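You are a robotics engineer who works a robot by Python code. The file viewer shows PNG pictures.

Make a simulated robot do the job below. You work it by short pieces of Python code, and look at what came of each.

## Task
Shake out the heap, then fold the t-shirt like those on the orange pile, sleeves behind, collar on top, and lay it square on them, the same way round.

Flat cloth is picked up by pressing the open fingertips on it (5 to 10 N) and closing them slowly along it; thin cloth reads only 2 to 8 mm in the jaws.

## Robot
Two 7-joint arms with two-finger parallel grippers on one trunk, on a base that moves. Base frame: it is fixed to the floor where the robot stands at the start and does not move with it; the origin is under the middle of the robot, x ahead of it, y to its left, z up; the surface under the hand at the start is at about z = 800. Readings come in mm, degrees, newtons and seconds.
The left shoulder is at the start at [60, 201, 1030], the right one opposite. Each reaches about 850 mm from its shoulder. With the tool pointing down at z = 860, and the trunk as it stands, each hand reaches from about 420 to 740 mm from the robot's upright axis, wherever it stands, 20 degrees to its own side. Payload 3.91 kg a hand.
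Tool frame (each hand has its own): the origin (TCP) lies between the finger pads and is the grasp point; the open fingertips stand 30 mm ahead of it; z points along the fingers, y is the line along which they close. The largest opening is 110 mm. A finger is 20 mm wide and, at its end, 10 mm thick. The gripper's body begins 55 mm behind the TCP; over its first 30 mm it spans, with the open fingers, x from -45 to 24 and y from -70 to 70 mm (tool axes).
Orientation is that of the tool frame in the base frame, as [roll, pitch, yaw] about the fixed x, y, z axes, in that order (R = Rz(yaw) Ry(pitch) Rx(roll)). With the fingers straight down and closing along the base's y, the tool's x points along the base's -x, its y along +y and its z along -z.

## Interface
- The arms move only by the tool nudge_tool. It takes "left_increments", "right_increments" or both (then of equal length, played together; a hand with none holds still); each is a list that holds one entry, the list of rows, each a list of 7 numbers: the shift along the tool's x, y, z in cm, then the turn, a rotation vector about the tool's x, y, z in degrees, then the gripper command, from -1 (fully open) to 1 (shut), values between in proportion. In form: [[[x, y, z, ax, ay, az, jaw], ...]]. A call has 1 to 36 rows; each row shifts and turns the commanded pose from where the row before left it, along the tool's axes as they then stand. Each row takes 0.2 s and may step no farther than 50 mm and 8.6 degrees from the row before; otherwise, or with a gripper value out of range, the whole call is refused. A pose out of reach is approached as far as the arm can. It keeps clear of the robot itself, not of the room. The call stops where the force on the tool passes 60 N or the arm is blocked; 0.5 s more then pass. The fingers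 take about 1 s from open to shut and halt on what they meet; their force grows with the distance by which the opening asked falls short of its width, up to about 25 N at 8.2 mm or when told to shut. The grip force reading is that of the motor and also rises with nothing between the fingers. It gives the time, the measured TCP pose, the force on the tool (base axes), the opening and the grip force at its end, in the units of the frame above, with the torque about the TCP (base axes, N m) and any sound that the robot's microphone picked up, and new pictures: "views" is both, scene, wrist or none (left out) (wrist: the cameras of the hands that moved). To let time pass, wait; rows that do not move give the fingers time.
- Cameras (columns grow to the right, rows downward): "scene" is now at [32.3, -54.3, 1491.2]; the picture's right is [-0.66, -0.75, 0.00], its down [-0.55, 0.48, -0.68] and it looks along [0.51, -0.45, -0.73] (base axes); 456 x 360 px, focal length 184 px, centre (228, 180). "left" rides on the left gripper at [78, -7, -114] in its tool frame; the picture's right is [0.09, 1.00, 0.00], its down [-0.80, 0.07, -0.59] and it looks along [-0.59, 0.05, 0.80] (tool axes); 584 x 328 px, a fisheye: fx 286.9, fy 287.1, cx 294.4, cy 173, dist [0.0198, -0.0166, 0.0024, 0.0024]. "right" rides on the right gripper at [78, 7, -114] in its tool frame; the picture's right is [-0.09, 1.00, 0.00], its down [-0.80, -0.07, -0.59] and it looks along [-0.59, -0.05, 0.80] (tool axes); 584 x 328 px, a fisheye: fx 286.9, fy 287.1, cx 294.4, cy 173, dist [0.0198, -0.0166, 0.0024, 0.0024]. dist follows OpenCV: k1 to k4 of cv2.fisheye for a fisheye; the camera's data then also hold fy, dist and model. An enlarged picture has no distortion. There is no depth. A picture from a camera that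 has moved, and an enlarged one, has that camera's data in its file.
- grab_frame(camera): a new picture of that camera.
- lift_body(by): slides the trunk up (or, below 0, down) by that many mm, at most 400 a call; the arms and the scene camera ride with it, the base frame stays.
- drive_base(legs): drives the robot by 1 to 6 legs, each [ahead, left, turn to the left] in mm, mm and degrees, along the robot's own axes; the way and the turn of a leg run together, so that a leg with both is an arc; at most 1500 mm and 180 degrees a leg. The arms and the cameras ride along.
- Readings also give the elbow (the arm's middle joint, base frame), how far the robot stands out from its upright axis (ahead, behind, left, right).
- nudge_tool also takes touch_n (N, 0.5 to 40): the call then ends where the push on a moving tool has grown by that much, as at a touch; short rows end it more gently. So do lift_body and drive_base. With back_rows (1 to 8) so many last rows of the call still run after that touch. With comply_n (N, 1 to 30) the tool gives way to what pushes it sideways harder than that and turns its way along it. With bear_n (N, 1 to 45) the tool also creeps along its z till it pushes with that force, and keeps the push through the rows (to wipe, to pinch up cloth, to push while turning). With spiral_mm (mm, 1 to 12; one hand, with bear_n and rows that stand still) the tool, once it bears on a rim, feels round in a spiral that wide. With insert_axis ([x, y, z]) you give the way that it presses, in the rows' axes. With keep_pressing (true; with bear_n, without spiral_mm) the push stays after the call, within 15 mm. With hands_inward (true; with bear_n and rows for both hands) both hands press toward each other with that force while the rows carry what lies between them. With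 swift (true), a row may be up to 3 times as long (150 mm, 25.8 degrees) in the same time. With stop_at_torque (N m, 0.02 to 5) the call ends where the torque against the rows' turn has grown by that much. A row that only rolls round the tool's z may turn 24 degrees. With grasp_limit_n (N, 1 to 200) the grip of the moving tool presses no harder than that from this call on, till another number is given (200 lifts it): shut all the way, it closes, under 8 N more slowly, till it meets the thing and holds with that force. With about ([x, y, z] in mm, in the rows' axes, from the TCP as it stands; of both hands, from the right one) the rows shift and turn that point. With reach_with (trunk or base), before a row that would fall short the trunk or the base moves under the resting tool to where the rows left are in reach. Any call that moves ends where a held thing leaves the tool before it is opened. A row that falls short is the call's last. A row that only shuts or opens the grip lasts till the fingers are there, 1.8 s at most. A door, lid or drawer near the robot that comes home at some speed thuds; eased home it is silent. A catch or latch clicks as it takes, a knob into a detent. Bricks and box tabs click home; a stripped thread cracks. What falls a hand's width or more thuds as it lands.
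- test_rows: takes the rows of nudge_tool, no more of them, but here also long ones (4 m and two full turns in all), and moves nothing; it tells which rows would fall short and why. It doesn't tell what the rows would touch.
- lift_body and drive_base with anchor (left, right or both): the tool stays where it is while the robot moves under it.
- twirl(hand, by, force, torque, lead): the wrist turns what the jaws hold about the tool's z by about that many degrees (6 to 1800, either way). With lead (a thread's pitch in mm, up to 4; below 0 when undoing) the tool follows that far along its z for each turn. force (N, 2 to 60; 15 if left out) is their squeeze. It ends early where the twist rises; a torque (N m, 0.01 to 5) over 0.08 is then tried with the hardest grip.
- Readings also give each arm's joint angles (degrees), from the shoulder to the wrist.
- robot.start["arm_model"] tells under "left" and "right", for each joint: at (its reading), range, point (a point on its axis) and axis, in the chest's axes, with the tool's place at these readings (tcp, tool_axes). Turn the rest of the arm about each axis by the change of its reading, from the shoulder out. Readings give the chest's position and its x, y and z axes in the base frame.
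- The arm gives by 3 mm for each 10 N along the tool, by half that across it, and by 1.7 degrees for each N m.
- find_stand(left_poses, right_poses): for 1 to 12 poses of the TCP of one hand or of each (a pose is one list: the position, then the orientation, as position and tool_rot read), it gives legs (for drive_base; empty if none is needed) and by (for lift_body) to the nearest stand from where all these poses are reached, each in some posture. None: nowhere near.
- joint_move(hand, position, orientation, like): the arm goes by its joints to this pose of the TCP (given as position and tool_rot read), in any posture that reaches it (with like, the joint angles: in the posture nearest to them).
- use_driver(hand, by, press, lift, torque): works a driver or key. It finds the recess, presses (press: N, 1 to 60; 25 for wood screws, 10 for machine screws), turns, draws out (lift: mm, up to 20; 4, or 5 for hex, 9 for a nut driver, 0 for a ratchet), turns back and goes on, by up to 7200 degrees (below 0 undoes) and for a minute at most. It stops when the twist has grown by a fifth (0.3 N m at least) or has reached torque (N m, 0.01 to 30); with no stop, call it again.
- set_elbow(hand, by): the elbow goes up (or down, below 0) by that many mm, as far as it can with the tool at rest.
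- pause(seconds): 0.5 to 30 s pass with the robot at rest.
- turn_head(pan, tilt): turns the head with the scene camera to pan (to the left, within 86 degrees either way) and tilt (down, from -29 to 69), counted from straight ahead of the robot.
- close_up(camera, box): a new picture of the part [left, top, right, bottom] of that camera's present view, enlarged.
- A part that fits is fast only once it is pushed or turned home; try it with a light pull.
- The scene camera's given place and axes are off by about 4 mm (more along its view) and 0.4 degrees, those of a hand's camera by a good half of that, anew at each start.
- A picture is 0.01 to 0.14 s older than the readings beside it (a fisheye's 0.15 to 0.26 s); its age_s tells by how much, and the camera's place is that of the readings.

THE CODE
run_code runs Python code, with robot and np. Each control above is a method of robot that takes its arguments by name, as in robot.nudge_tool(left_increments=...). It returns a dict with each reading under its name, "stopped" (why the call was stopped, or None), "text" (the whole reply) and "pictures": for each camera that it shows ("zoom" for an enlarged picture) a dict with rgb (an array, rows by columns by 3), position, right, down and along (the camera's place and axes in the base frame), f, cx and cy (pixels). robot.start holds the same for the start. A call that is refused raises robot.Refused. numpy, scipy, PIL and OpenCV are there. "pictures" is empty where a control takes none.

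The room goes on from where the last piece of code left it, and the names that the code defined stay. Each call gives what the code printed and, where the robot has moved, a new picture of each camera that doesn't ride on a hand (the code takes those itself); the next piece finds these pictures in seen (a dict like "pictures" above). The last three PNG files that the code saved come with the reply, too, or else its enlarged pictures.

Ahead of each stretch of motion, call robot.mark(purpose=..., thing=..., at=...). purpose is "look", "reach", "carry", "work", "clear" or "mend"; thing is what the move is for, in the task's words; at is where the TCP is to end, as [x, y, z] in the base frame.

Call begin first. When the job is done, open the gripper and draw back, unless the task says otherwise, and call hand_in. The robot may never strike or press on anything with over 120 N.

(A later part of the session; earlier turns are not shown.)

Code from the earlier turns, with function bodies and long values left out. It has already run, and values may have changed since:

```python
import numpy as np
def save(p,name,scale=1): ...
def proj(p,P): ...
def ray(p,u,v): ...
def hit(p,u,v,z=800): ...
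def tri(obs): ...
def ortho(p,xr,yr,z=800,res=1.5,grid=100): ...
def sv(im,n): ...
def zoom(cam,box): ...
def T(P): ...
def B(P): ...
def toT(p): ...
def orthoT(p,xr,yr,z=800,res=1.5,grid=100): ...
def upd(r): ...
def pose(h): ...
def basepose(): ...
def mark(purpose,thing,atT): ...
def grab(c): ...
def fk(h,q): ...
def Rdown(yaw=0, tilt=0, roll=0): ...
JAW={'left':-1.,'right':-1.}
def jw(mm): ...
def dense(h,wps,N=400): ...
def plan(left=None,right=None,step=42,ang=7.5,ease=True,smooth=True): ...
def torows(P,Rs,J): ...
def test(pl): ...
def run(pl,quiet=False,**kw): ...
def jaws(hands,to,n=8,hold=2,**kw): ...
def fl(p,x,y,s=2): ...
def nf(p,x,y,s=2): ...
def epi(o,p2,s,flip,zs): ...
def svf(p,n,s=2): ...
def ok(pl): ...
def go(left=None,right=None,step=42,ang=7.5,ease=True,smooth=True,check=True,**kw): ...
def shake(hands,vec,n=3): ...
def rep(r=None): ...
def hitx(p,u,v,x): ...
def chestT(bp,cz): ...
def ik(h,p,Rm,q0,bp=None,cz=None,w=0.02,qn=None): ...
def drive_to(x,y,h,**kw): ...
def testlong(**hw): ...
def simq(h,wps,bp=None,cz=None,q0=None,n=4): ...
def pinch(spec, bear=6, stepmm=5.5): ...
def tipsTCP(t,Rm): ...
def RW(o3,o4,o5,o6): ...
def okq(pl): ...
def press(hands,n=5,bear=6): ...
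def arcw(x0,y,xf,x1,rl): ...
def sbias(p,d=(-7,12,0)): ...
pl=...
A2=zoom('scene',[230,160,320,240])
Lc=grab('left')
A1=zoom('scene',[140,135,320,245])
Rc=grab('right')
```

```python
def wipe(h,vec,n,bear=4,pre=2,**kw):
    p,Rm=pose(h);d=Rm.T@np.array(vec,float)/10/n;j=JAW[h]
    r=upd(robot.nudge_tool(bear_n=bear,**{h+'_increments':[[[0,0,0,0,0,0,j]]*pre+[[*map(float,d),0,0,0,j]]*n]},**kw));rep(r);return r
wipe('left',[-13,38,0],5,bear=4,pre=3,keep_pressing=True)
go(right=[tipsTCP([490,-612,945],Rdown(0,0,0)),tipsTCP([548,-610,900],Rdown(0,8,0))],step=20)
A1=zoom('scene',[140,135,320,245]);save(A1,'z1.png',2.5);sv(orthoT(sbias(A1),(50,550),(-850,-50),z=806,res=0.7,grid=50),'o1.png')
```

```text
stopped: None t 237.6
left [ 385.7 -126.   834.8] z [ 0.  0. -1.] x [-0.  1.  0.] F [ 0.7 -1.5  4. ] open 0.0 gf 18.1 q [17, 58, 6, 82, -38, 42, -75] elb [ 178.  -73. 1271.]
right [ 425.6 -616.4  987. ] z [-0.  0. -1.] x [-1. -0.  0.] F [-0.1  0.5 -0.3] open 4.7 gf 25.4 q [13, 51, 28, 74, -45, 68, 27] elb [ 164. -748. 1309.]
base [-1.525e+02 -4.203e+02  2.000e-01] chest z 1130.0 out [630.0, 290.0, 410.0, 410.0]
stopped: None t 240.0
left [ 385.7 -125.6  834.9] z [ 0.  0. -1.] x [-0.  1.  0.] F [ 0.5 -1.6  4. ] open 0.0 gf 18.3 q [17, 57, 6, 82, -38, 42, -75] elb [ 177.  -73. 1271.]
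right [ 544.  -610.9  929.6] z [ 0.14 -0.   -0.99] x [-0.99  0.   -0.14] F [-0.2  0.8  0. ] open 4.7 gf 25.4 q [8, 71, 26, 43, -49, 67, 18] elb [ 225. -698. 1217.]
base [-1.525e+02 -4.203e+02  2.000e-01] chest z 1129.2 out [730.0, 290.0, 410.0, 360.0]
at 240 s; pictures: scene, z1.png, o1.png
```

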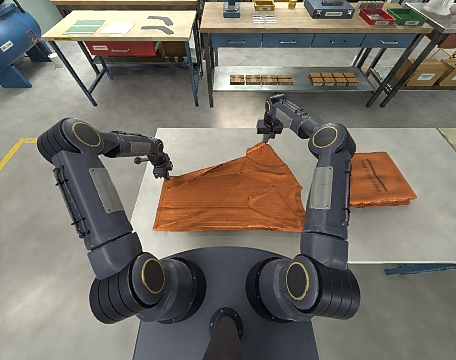

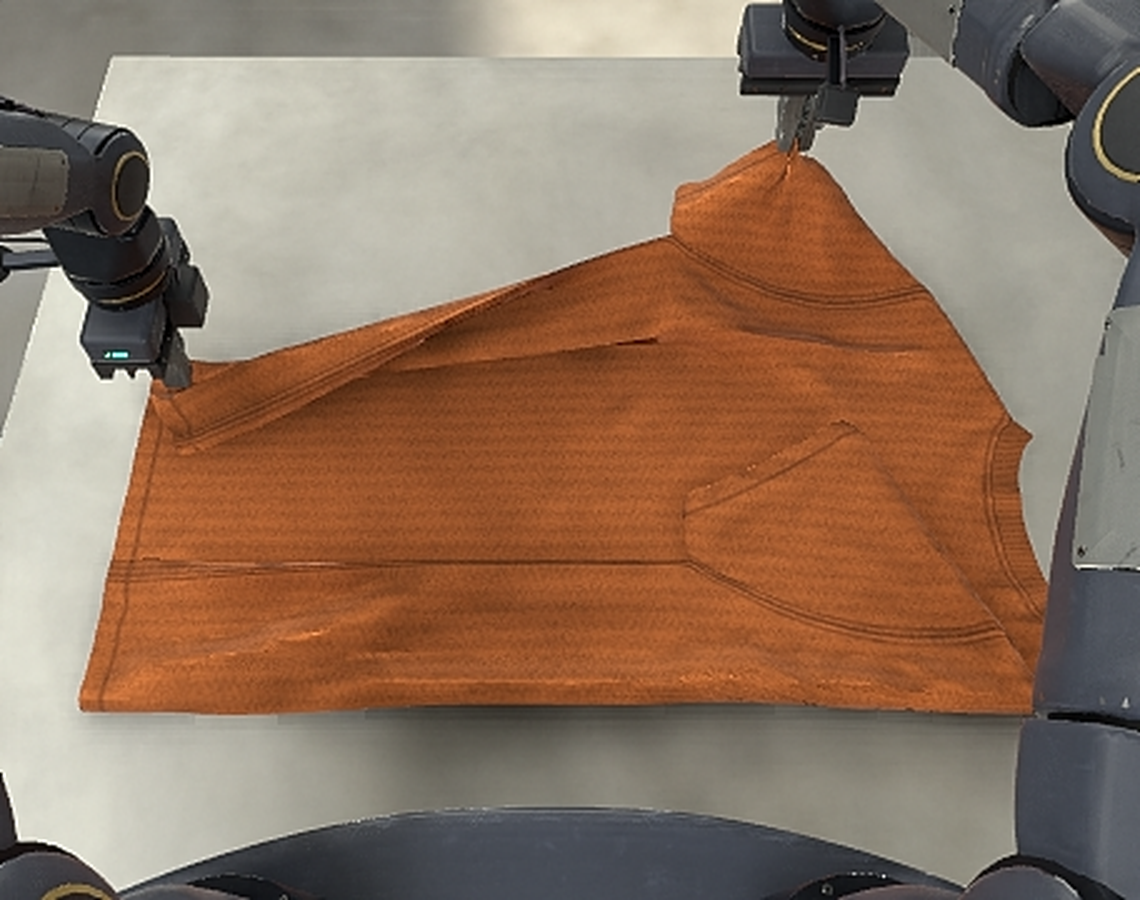

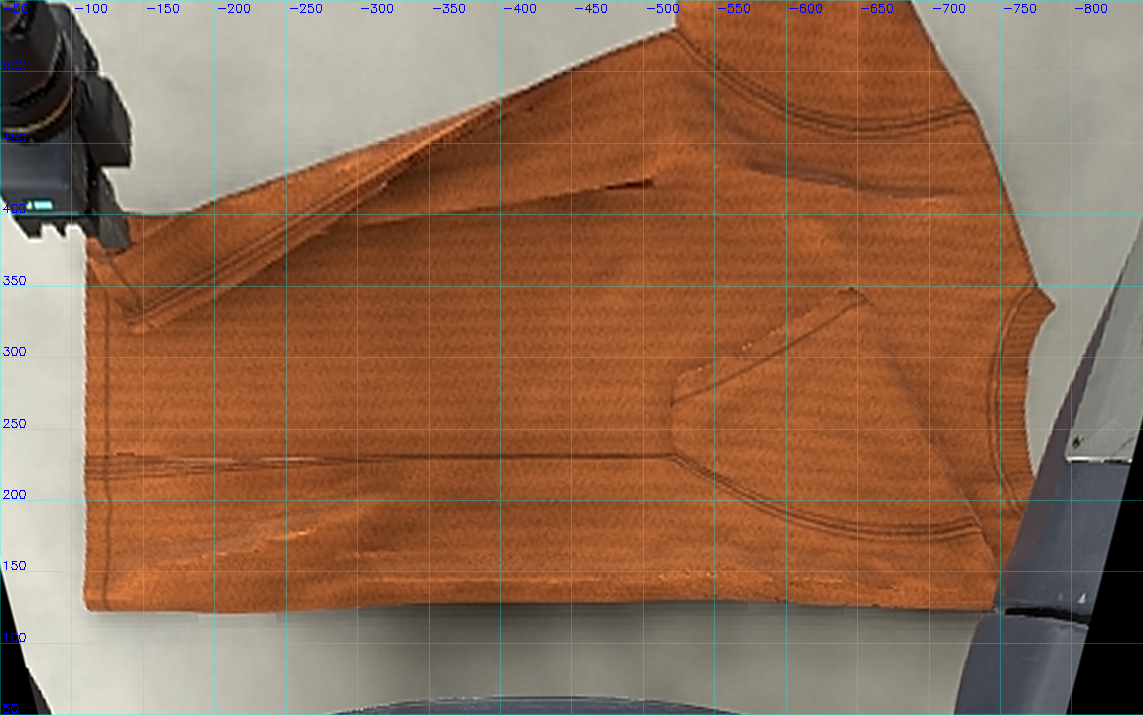

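```python
mark('work','fold the far side and sleeve over',[245,-608,850])
go(right=[tipsTCP([490,-610,945],Rdown(0,3,0)),tipsTCP([400,-609,962],Rdown(0,8,0)),tipsTCP([315,-608,920],Rdown(0,18,0)),tipsTCP([268,-607,840],Rdown(0,25,0))],step=22)
A1=zoom('scene',[140,135,320,245]);sv(orthoT(sbias(A1),(50,550),(-850,-50),z=810,res=0.7,grid=50),'o1.png');Rc=grab('right');svf(Rc,'r.png')
```

```text
stopped: None t 244.3
left [ 385.4 -125.5  834.8] z [ 0.  0. -1.] x [-0.  1.  0.] F [ 0.3 -0.9  3.9] open 0.0 gf 18.1 q [18, 58, 6, 81, -38, 42, -75] elb [ 178.  -73. 1271.]
right [ 255.  -607.4  867.3] z [ 0.42  0.   -0.91] x [-0.91 -0.   -0.42] F [0.4 0.3 0. ] open 4.7 gf 24.9 q [19, 47, 17, 131, -135, 37, 119] elb [ 144. -772. 1318.]
base [-1.525e+02 -4.203e+02  2.000e-01] chest z 1130.6 out [600.0, 290.0, 410.0, 430.0]
at 244 s; pictures: scene, o1.png, r.png
```

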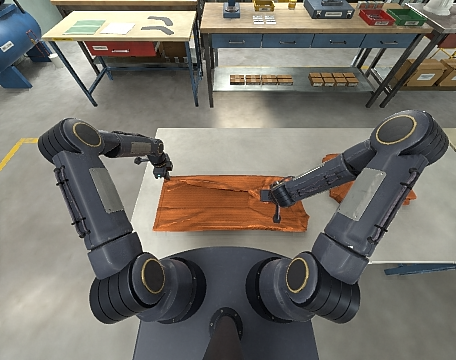

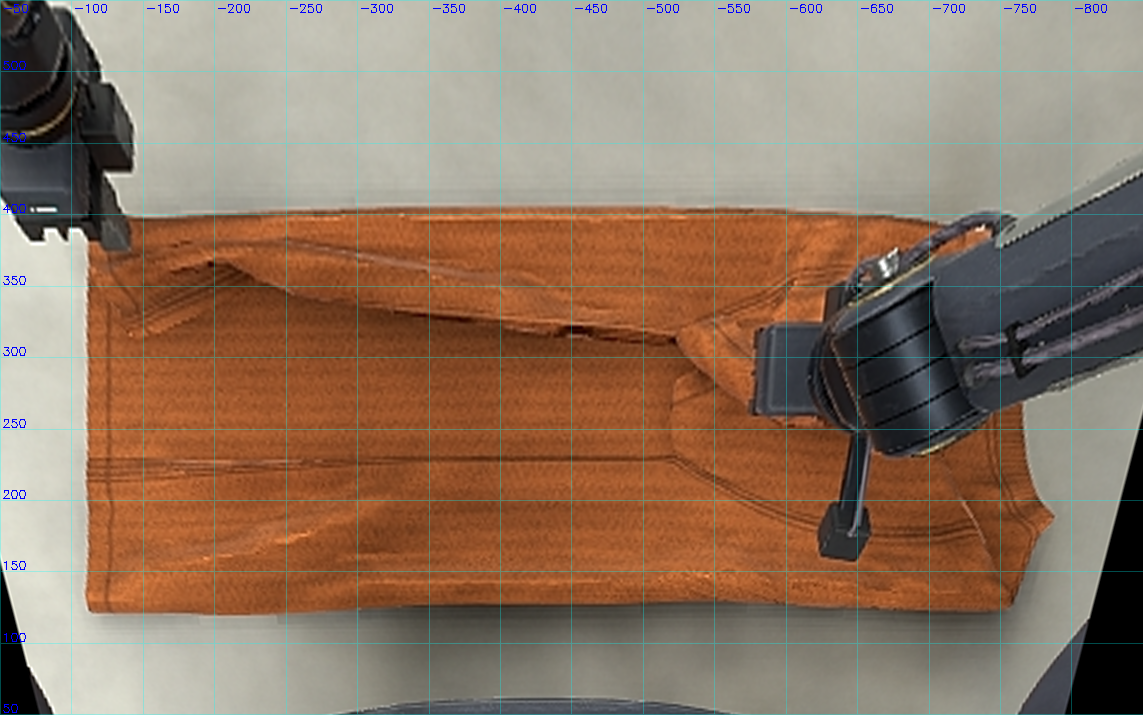

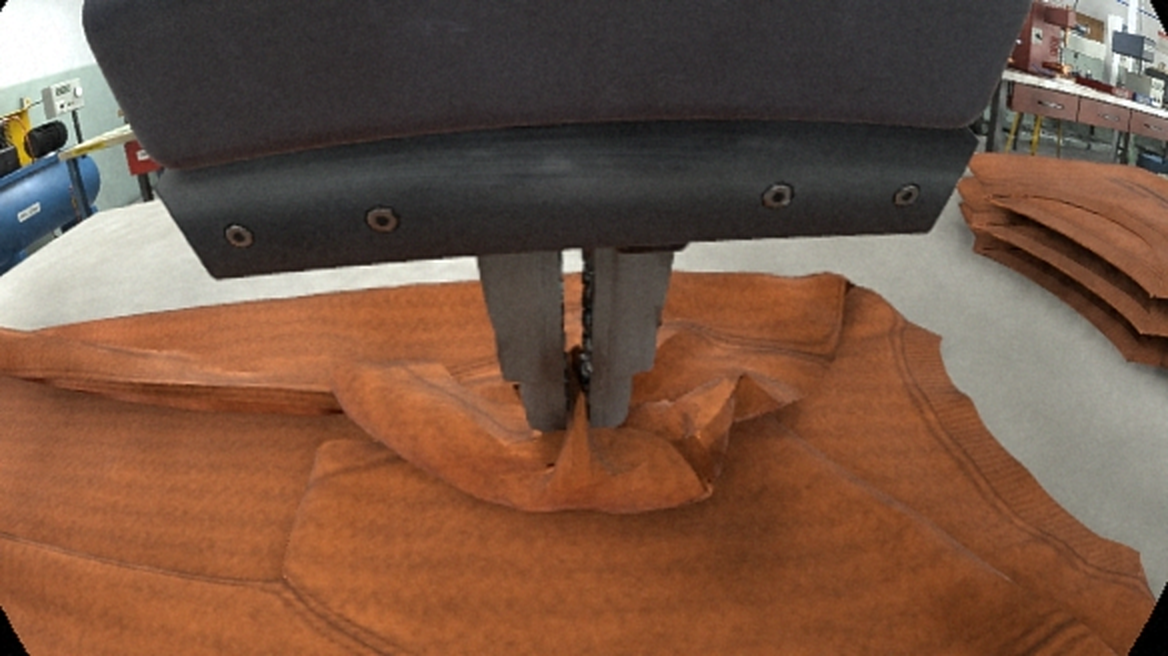

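```python
go(left=[([375,-122,870],Rdown(0,0,90),jw(20)),([335,-125,905],Rdown(0,0,90),jw(32))],right=[tipsTCP([256,-607,831],Rdown(0,25,0)),tipsTCP([247,-607,826],Rdown(0,25,0))],step=20)
A1=zoom('scene',[140,135,320,245]);sv(orthoT(sbias(A1),(50,550),(-850,-50),z=810,res=0.7,grid=50),'o1.png')
Lc=grab('left');save(Lc,'l.png',2);A2=zoom('scene',[150,160,230,215]);save(A2,'z1.png',2.5)
```

```text
stopped: None t 245.8
left [ 335.1 -124.4  903.6] z [-0.  0. -1.] x [-0.  1.  0.] F [ 0.2  0.8 -0.3] open 30.4 gf 0.2 q [17, 44, 7, 96, -38, 43, -74] elb [ 128.  -67. 1338.]
right [ 234.  -606.5  853.2] z [ 0.42  0.   -0.91] x [-0.91 -0.   -0.42] F [0.9 0.2 0.3] open 4.7 gf 24.6 q [22, 51, 18, 134, -141, 42, 123] elb [ 152. -782. 1298.]
base [-1.525e+02 -4.203e+02  2.000e-01] chest z 1130.5 out [540.0, 290.0, 420.0, 440.0]
at 246 s; pictures: scene, o1.png, l.png, z1.png
```

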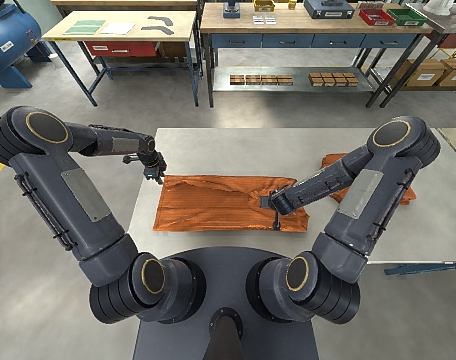

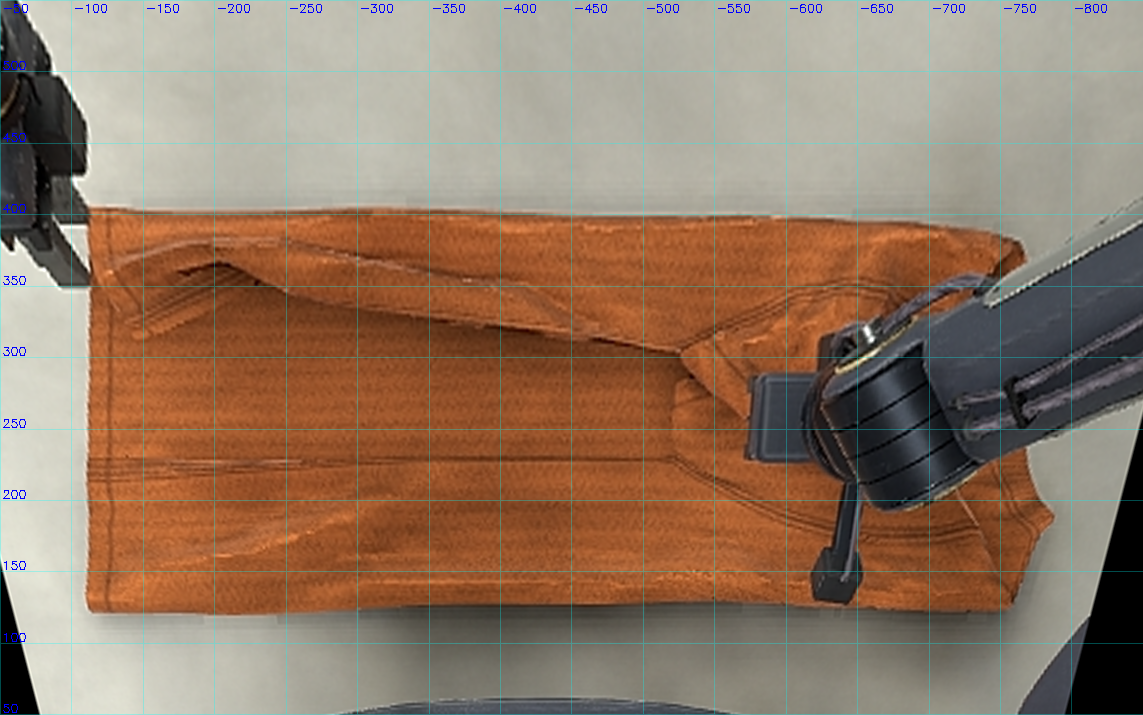

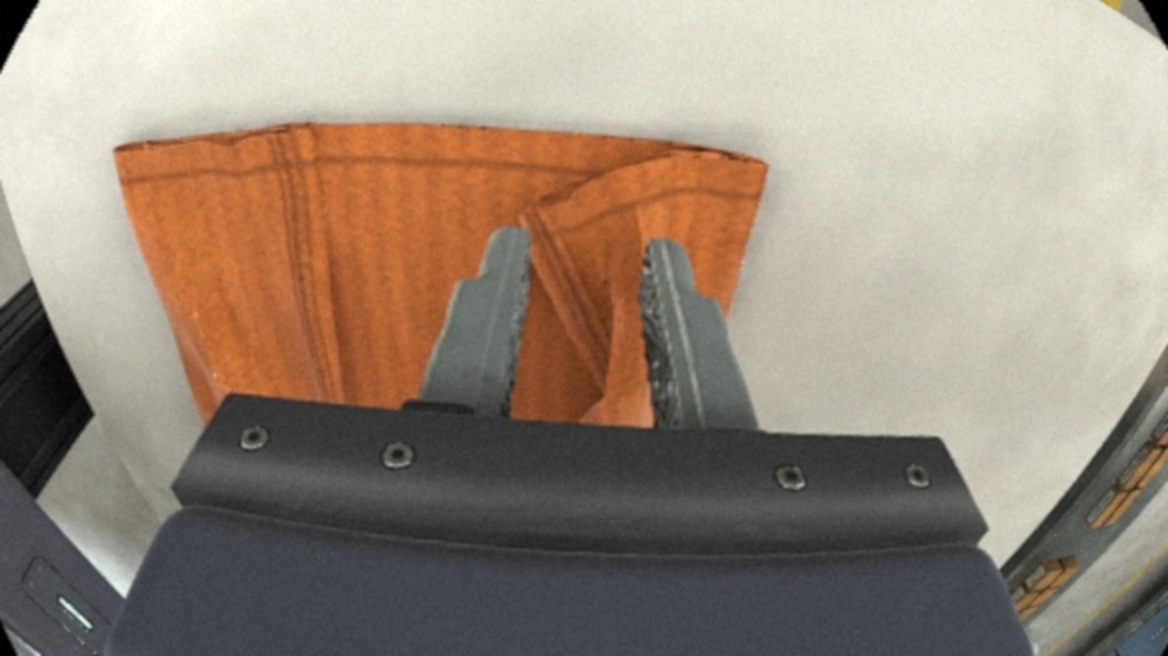

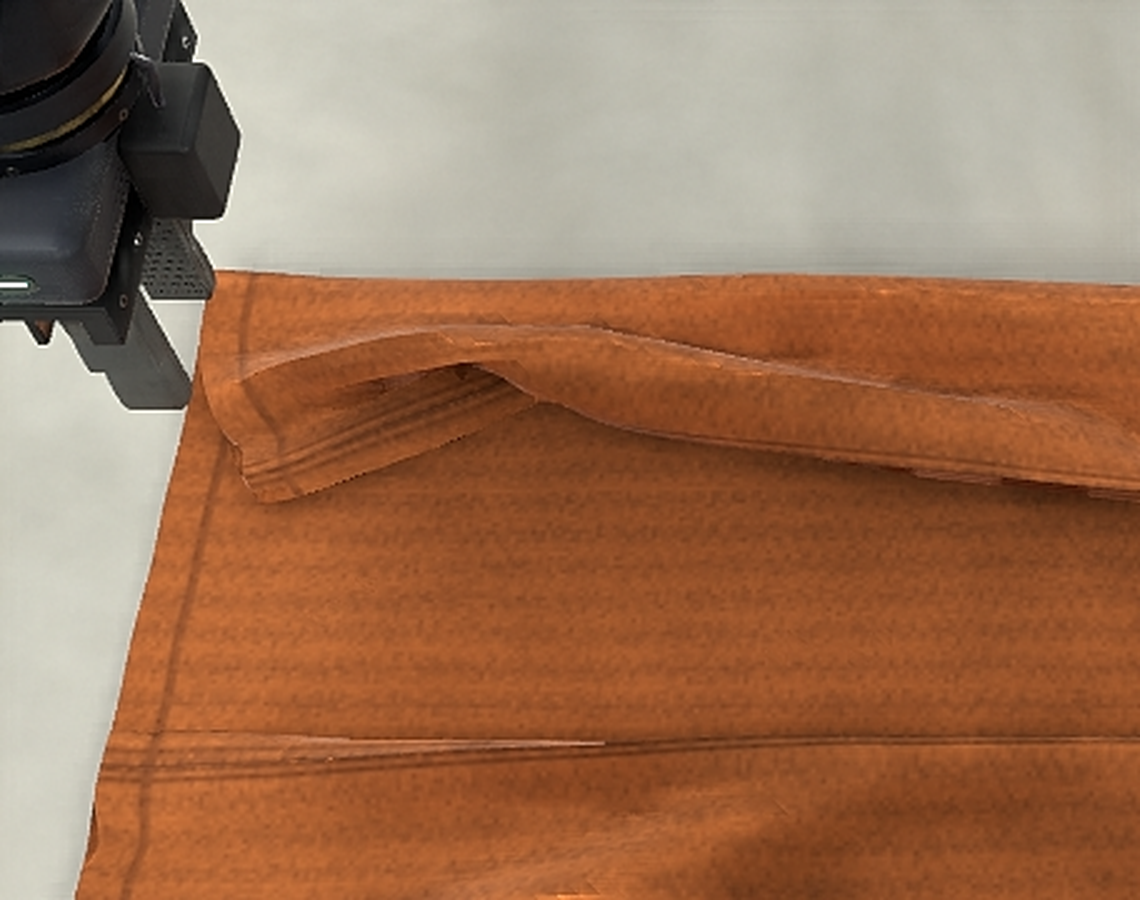

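```python
c0=T(hit(Lc,518/2,216/2,807));c1=T(hit(Lc,560/2,302/2,807));print(c0.round(),c1.round(),T(hit(Lc,765/2,162/2,806)).round(),T(hit(Lc,115/2,150/2,808)).round(),T(hit(Lc,480/2,126/2,804)).round())
e=(c1-c0)/np.linalg.norm(c1-c0);nrm=np.array([-e[1],e[0],0]);yaw=np.degrees(np.arctan2(nrm[1],nrm[0]));ctr=c0+e*17+nrm*8;print(ctr.round(),yaw)
mark('mend','t-shirt far flap at the hem',[ctr[0],ctr[1],835])
go(left=[([ctr[0],ctr[1],865],Rdown(yaw,0,90),jw(32)),([ctr[0],ctr[1],841],None)],quiet=True)
press(['left'],n=5,bear=4)
Lc0=grab('left')
pinch({'left':nrm},bear=4)
pL,RL=pose('left')
go(left=[(pL+[-6,6,25],None)],step=12)
Lc=grab('left');sv(np.vstack([Lc0['rgb'],Lc['rgb']]),'lr.png');A2=zoom('scene',[140,160,230,215]);save(A2,'z1.png',2.5)
```

```text
[ 308. -140.  807.] [ 328. -179.  807.] [ 403. -107.  806.] [ 113. -107.  808.] [ 292. -104.  804.]
[ 323. -151.  807.] 26.222892505879056
stopped: None t 248.6
left [ 322.8 -151.3  835.5] z [-0.01 -0.01 -1.  ] x [-0.44  0.9  -0.  ] F [0.  0.2 1.6] open 30.4 gf 0.0 q [11, 52, -2, 97, -35, 31, -46] elb [ 168.  -98. 1308.]
right [ 234.2 -606.5  853.1] z [ 0.42  0.   -0.91] x [-0.91 -0.   -0.42] F [0.8 0.4 0.2] open 4.7 gf 24.7 q [22, 51, 18, 134, -141, 42, 123] elb [ 152. -782. 1298.]
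base [-1.525e+02 -4.203e+02  2.000e-01] chest z 1130.6 out [540.0, 290.0, 390.0, 440.0]
stopped: None t 250.4
left [ 335.5 -145.7  834.8] z [-0.01 -0.   -1.  ] x [-0.44  0.9  -0.  ] F [-0.9 -0.7  4.3] open 2.3 gf 24.8 q [12, 53, -2, 94, -34, 33, -47] elb [ 171.  -95. 1302.]
right [ 234.2 -606.5  853. ] z [ 0.42  0.   -0.91] x [-0.91 -0.   -0.42] F [0.8 0.4 0.3] open 4.7 gf 25.0 q [22, 51, 18, 134, -141, 42, 123] elb [ 152. -782. 1298.]
base [-1.525e+02 -4.203e+02  2.000e-01] chest z 1130.6 out [550.0, 290.0, 390.0, 440.0]
stopped: None t 251.5
left [ 328.2 -139.4  858.3] z [-0.01 -0.   -1.  ] x [-0.44  0.9  -0.  ] F [-0.   0.1 -0.5] open 2.3 gf 25.0 q [12, 49, -1, 96, -34, 35, -48] elb [ 156.  -89. 1321.]
right [ 234.2 -606.4  853.2] z [ 0.42  0.   -0.91] x [-0.91 -0.   -0.42] F [0.7 0.2 0.2] open 4.7 gf 25.4 q [22, 51, 18, 134, -141, 42, 123] elb [ 152. -782. 1298.]
base [-1.525e+02 -4.203e+02  2.000e-01] chest z 1130.5 out [540.0, 290.0, 390.0, 440.0]
at 252 s; pictures: scene, lr.png, z1.png
```

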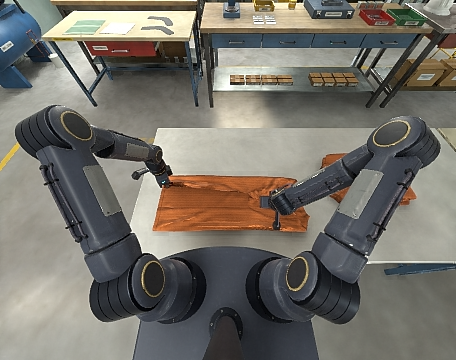

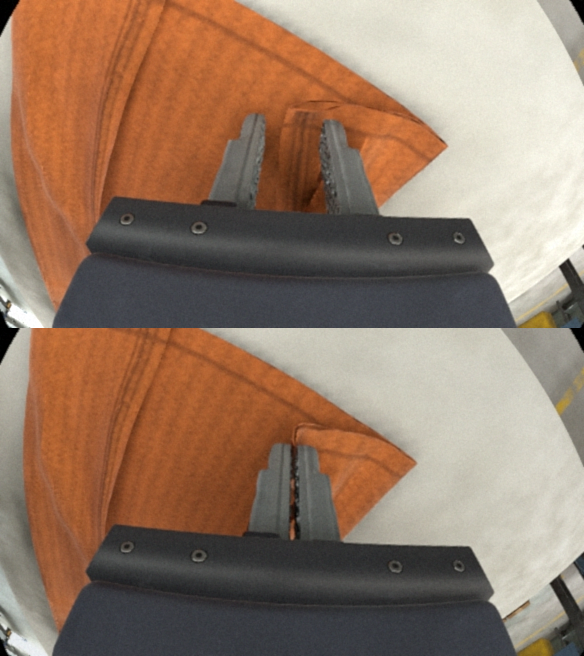

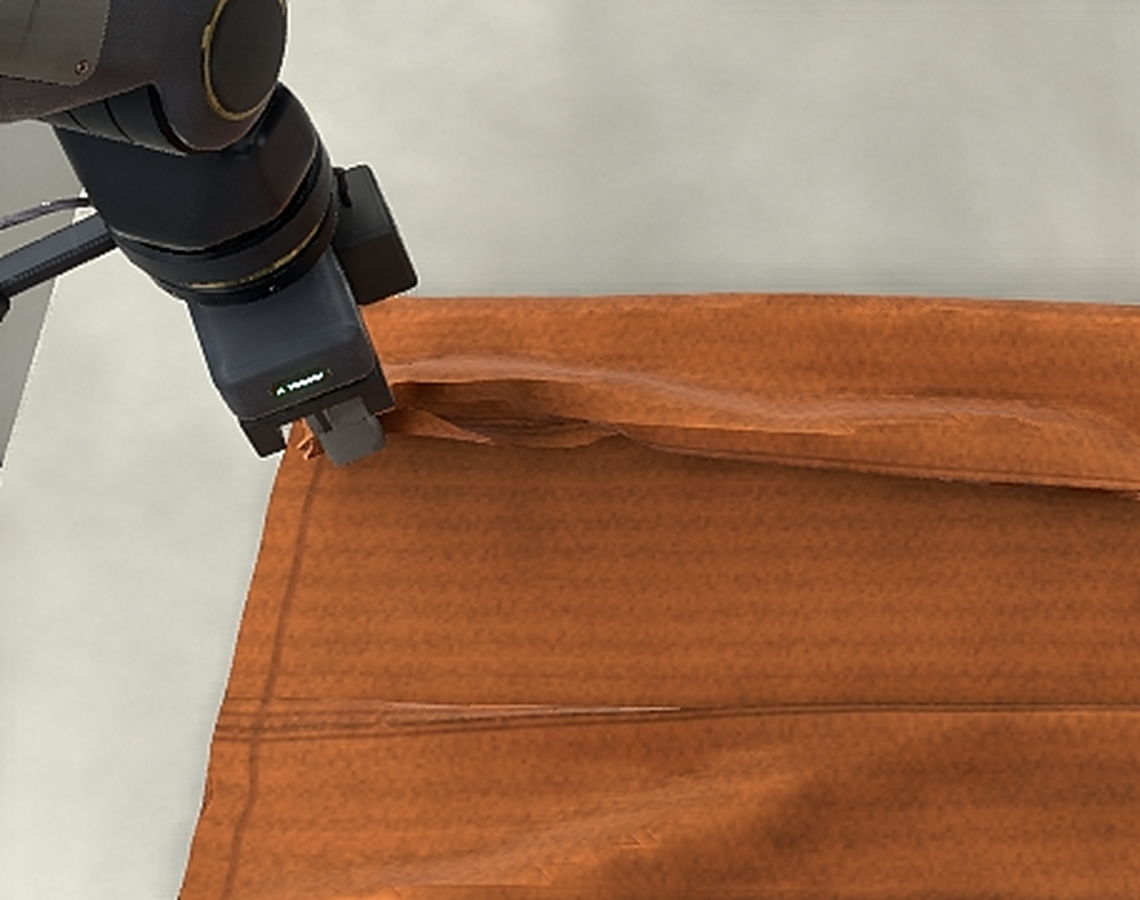

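```python
go(left=[tipsTCP([336,-121,850],Rdown(8,10,90)),tipsTCP([321,-120,816],Rdown(0,25,90))],step=12)
A1=zoom('scene',[140,135,320,245]);sv(orthoT(sbias(A1),(50,550),(-850,-50),z=810,res=0.7,grid=50),'o1.png')
Lc=grab('left');save(Lc,'l.png',1.5);A2=zoom('scene',[140,160,250,215]);save(A2,'z1.png',2.5)
```

```text
stopped: None t 253.6
left [ 308.7 -120.3  844. ] z [ 0.43  0.   -0.9 ] x [-0.  1.  0.] F [ 0.5 -0.3 -0.6] open 2.3 gf 25.2 q [-10, 55, -39, 116, -48, -22, -51] elb [ 179. -194. 1331.]
right [ 234.1 -606.4  853.3] z [ 0.42  0.   -0.91] x [-0.91 -0.   -0.42] F [0.7 0.3 0.1] open 4.7 gf 25.3 q [22, 51, 18, 134, -141, 42, 123] elb [ 152. -782. 1298.]
base [-1.525e+02 -4.203e+02  2.000e-01] chest z 1131.0 out [490.0, 290.0, 400.0, 440.0]
at 254 s; pictures: scene, o1.png, l.png, z1.png
```

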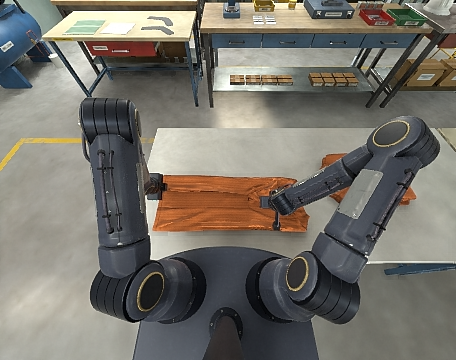

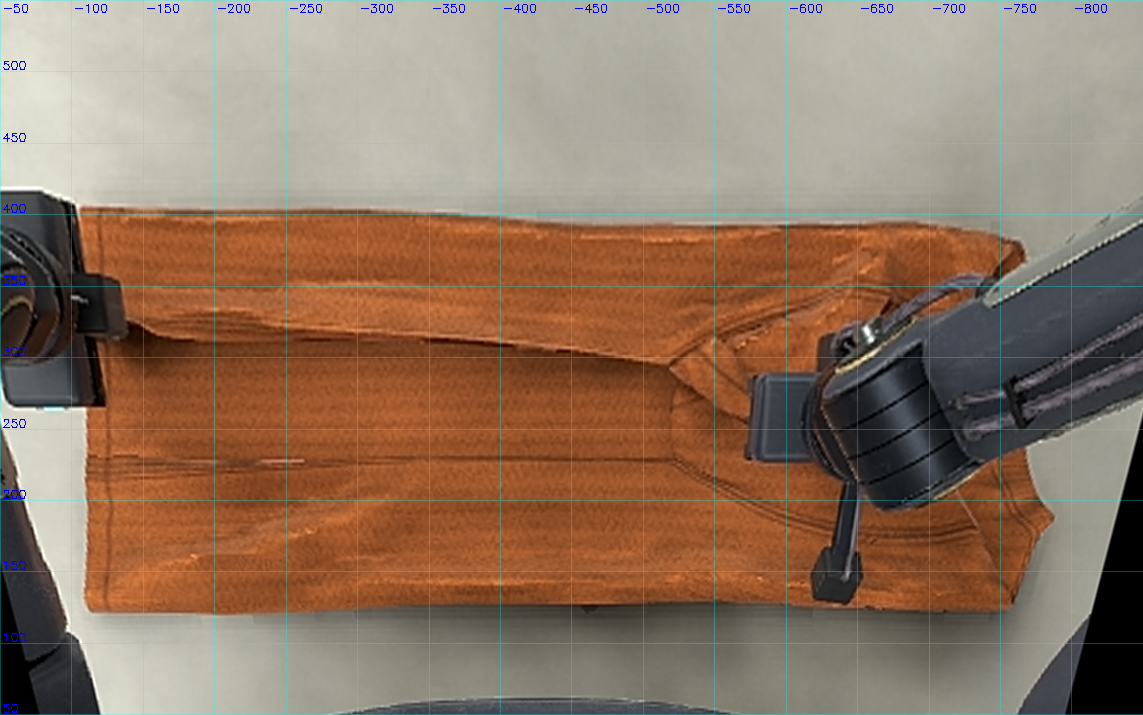

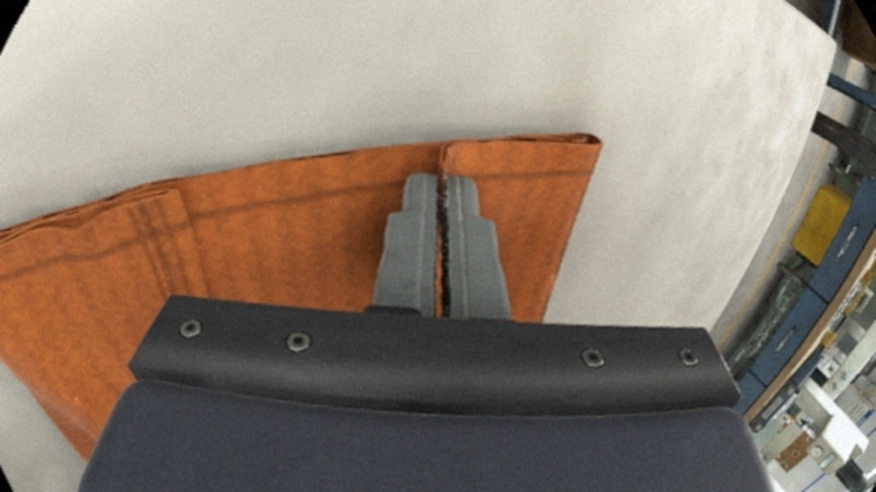

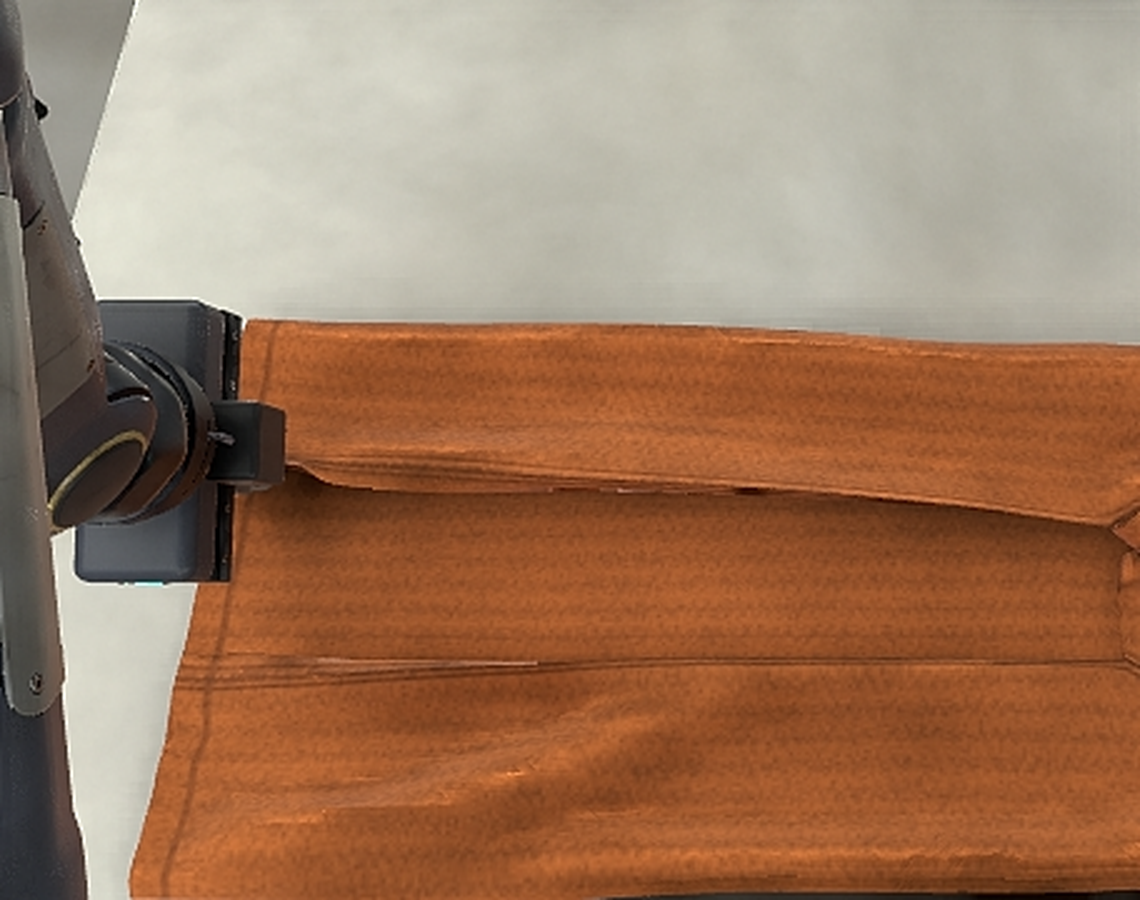

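```python
mark('clear','t-shirt far side',[230,-640,950])
jaws(['left','right'],jw(22),n=1,hold=1)
pL,RL=pose('left');pR,RR=pose('right')
go(left=[(pL+[-12,0,28],RL,jw(30)),([290,-150,970],Rdown(0,5,90),jw(36))],right=[(pR+[-14,-4,28],RR,jw(32)),([260,-720,960],Rdown(0,5,-40),jw(36))],step=26)
A1=zoom('scene',[140,135,320,245]);sv(orthoT(sbias(A1),(50,550),(-850,-50),z=810,res=0.7,grid=50),'o1.png')
Rc=grab('right');save(Rc,'r.png',1.5);A2=zoom('scene',[230,160,320,240]);save(A2,'z1.png',2.5)
```

```text
stopped: None t 254.7
left [ 308.7 -120.5  843. ] z [ 0.42  0.   -0.91] x [-0.  1. -0.] F [ 0.7  0.1 -0.7] open 22.4 gf 0.2 q [-10, 55, -39, 116, -48, -22, -51] elb [ 179. -194. 1330.]
right [ 234.2 -606.9  852.7] z [ 0.42  0.   -0.91] x [-0.91 -0.   -0.42] F [0.3 0.3 0.2] open 21.6 gf 0.2 q [22, 51, 18, 134, -141, 42, 123] elb [ 152. -783. 1298.]
base [-1.525e+02 -4.203e+02  2.000e-01] chest z 1130.9 out [500.0, 290.0, 400.0, 440.0]
stopped: None t 257.1
left [ 289.5 -150.4  970.8] z [ 0.09  0.   -1.  ] x [-0.  1.  0.] F [ 0.2  0.2 -0.3] open 33.8 gf 0.1 q [18, 29, 14, 110, -41, 41, -66] elb [  60.  -67. 1392.]
right [ 259.3 -719.9  960.8] z [ 0.09  0.   -1.  ] x [-0.77 -0.64 -0.07] F [0.1 0.3 0. ] open 35.6 gf 0.3 q [28, 26, 17, 115, -44, 38, -19] elb [  36. -789. 1393.]
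base [-1.525e+02 -4.203e+02  2.000e-01] chest z 1130.6 out [490.0, 290.0, 420.0, 440.0]
at 257 s; pictures: scene, o1.png, r.png, z1.png
```

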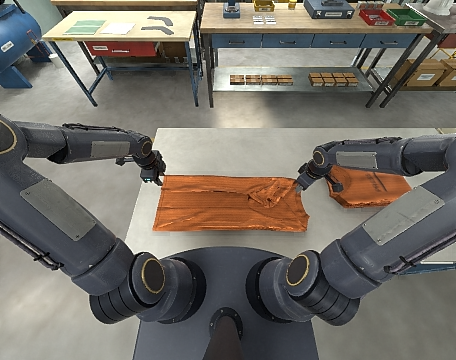

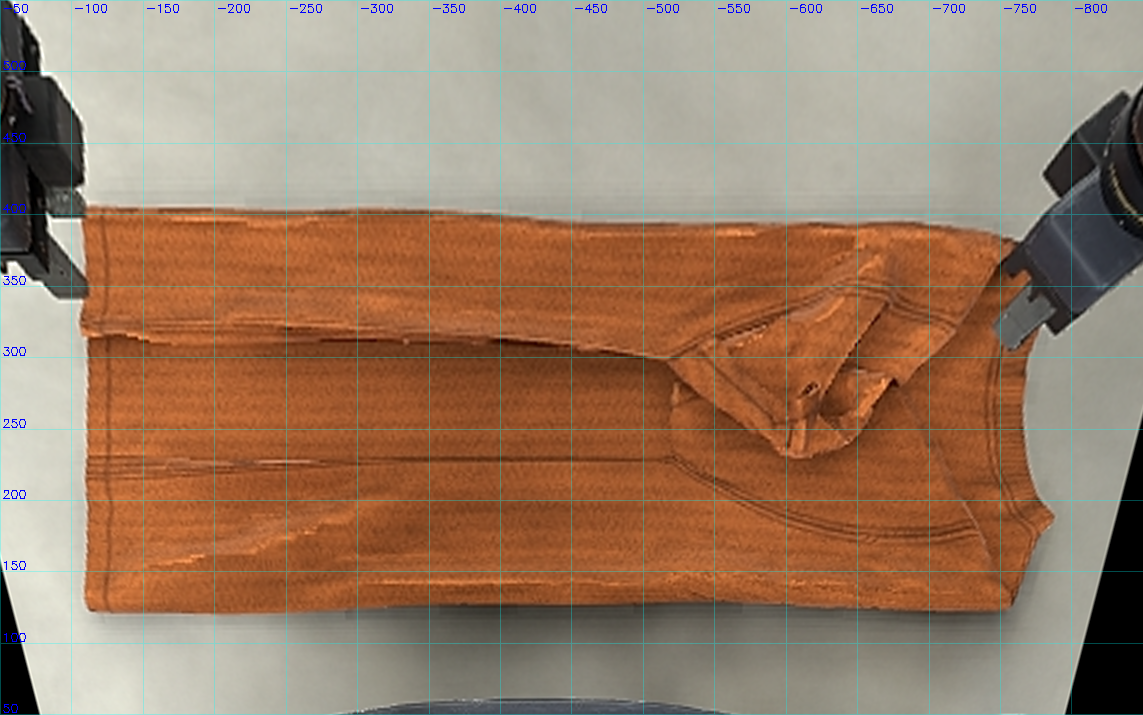

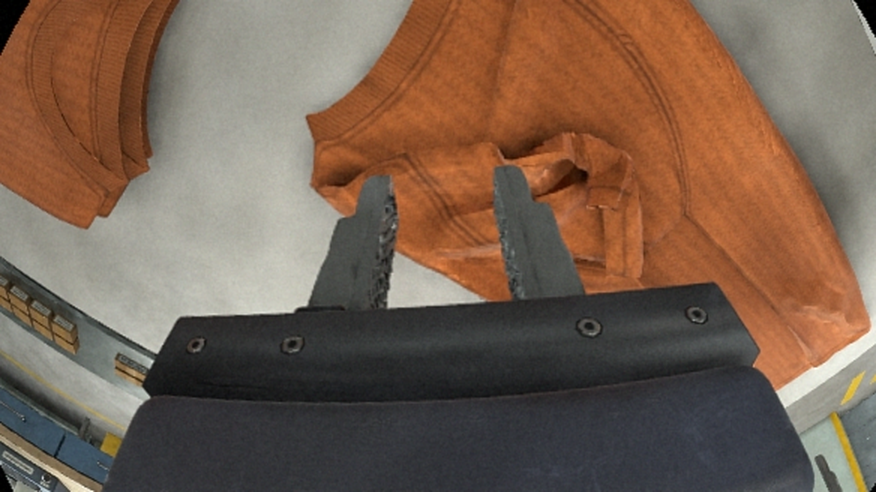

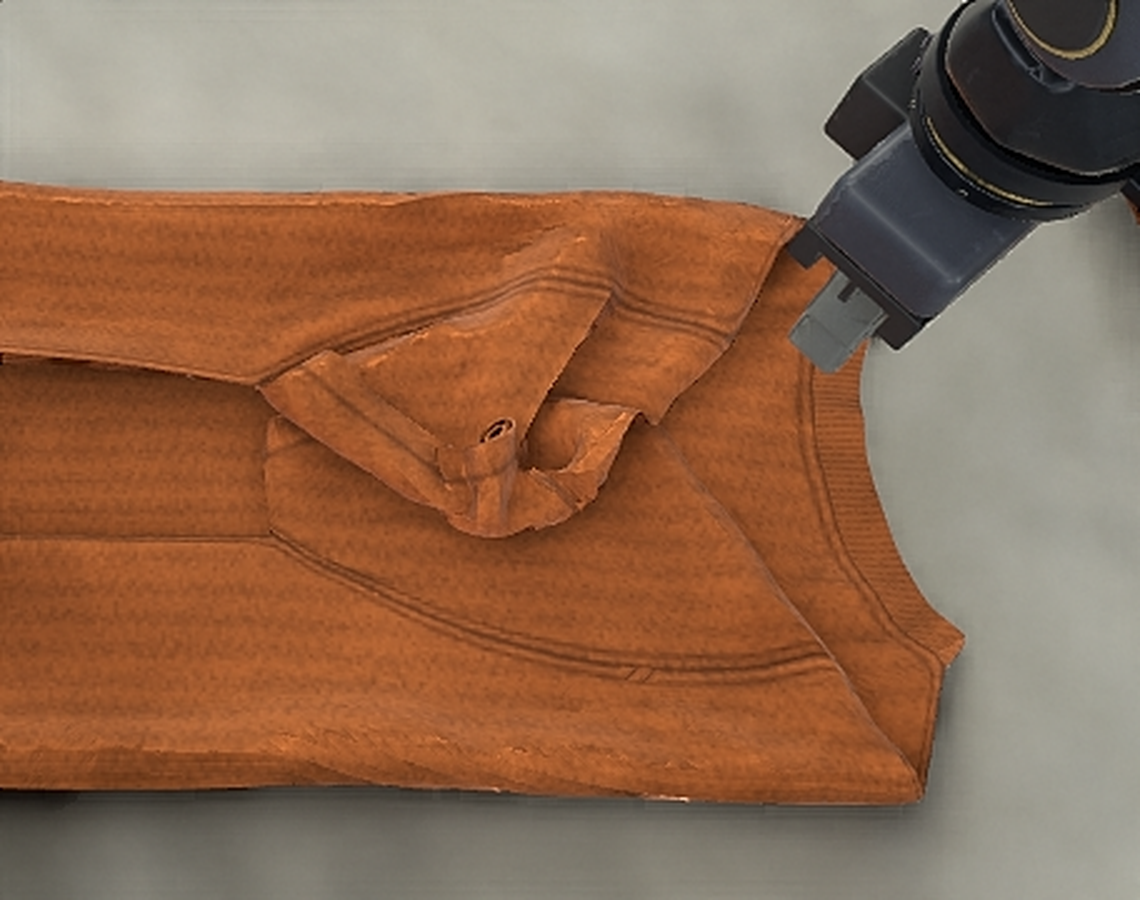

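```python
A3=zoom('right',[310,70,450,200]);save(A3,'z3.png',2)
A4=zoom('scene',[245,180,295,215]);save(A4,'z4.png',2.5)
```

```text
at 257 s; pictures: z3.png, z4.png
```

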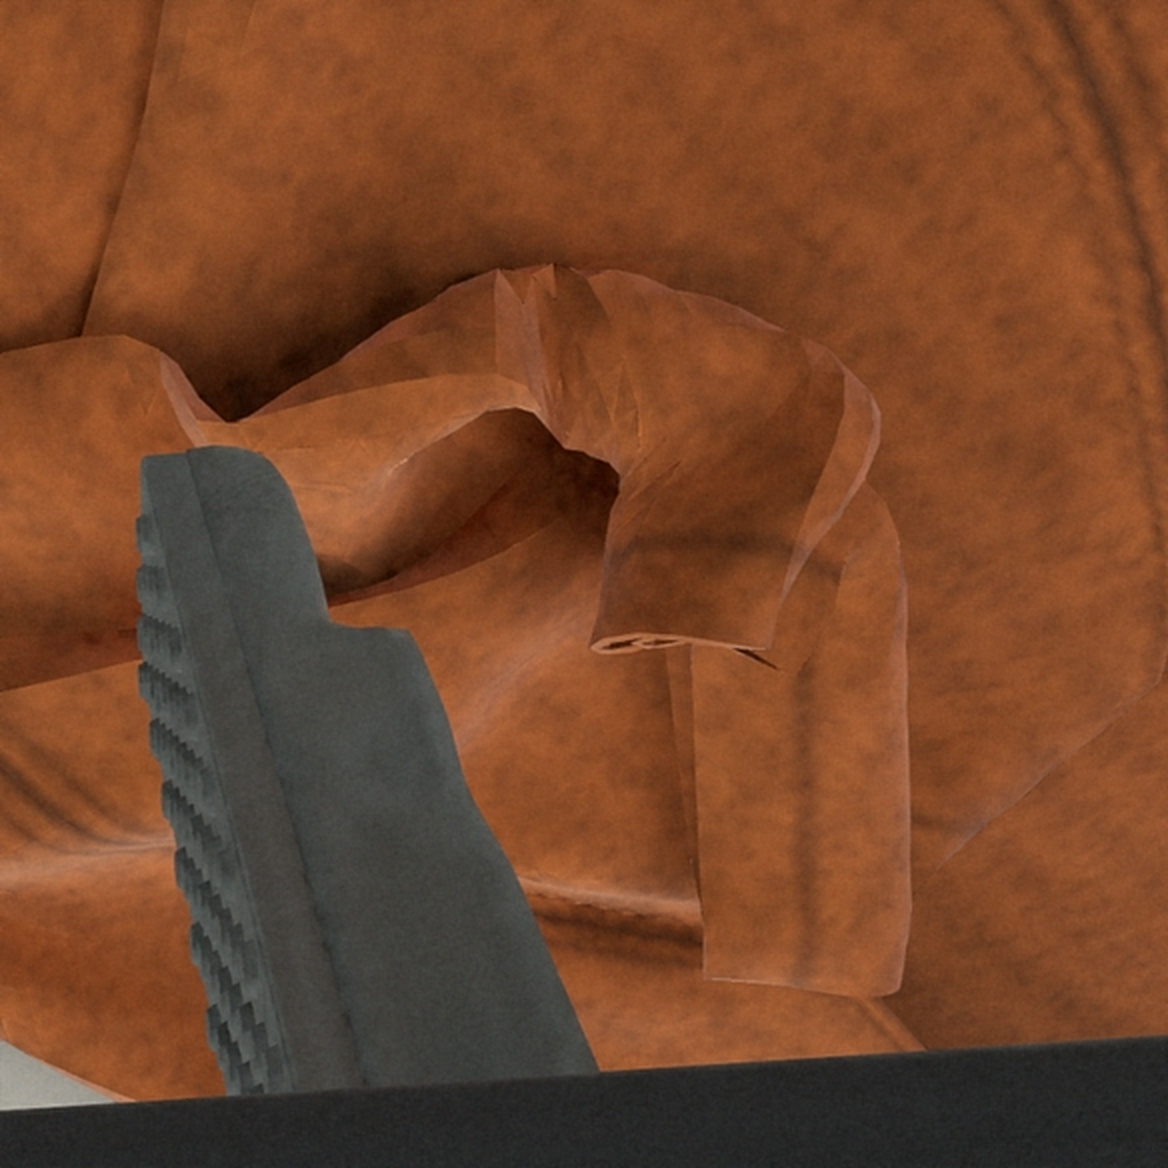

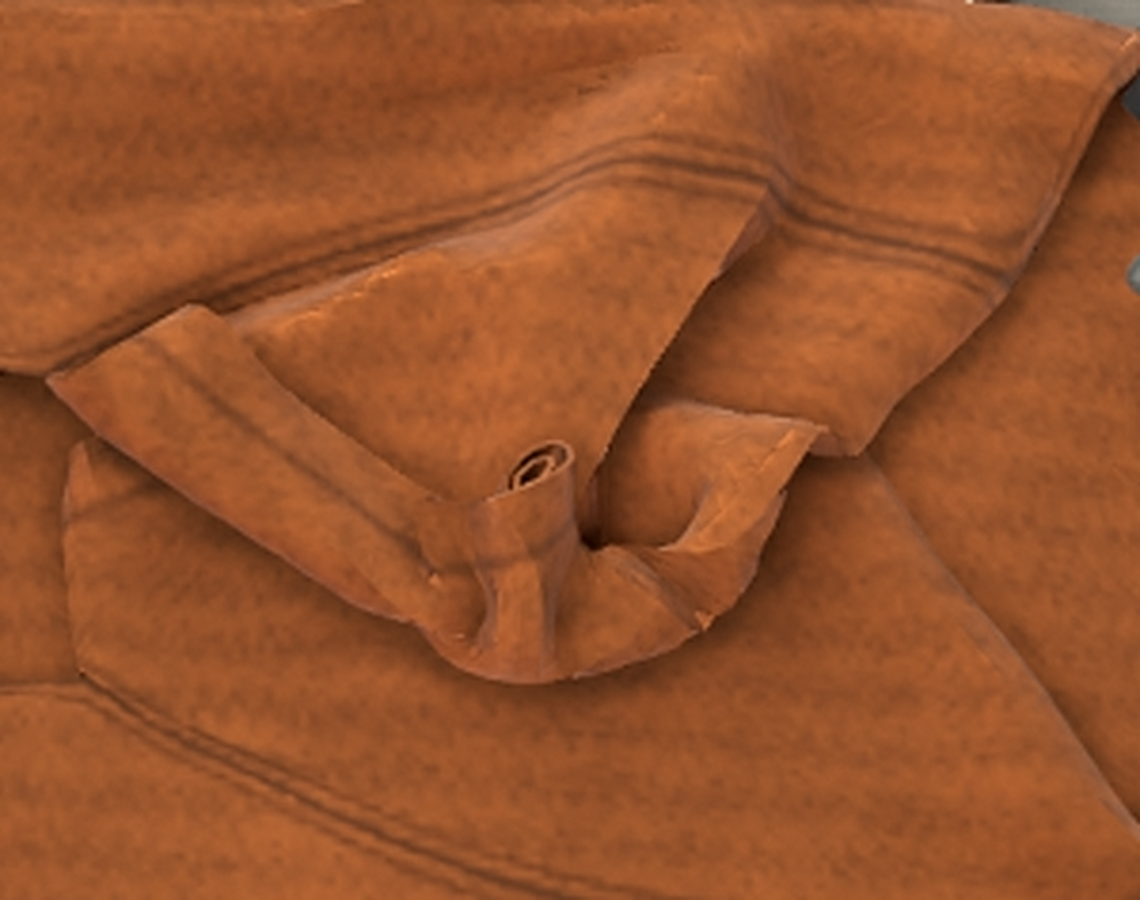

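```python
Sb=sbias(A4)
for nm,a,b in[('fin top far',(595,645),(570,450)),('fin base far',(775,667),(478,503)),('fin top near',(625,480),(545,560)),('band end',(705,975),(195,305)),('armpit fold',(895,992),(48,380)),('near loop',(610,270),(540,680)),('top edge kink',(165,355),(820,428))]:
    X,e=tri([nf(A3,*a),nf(Sb,*b,2.5)]);print(nm,T(X).round(),e)
```

```text
fin top far [ 262. -615.  845.] [0.8, 0.8]
fin base far [ 250. -596.  846.] [0.5, 0.5]
fin top near [ 250. -614.  818.] [1.2, 1.2]
band end [ 300. -546.  831.] [1.6, 1.6]
armpit fold [ 286. -516.  827.] [0.8, 0.8]
near loop [ 239. -619.  782.] [2.7, 2.7]
top edge kink [ 277. -674.  816.] [4.8, 4.8]
at 257 s; pictures: none, as the robot has not moved
```

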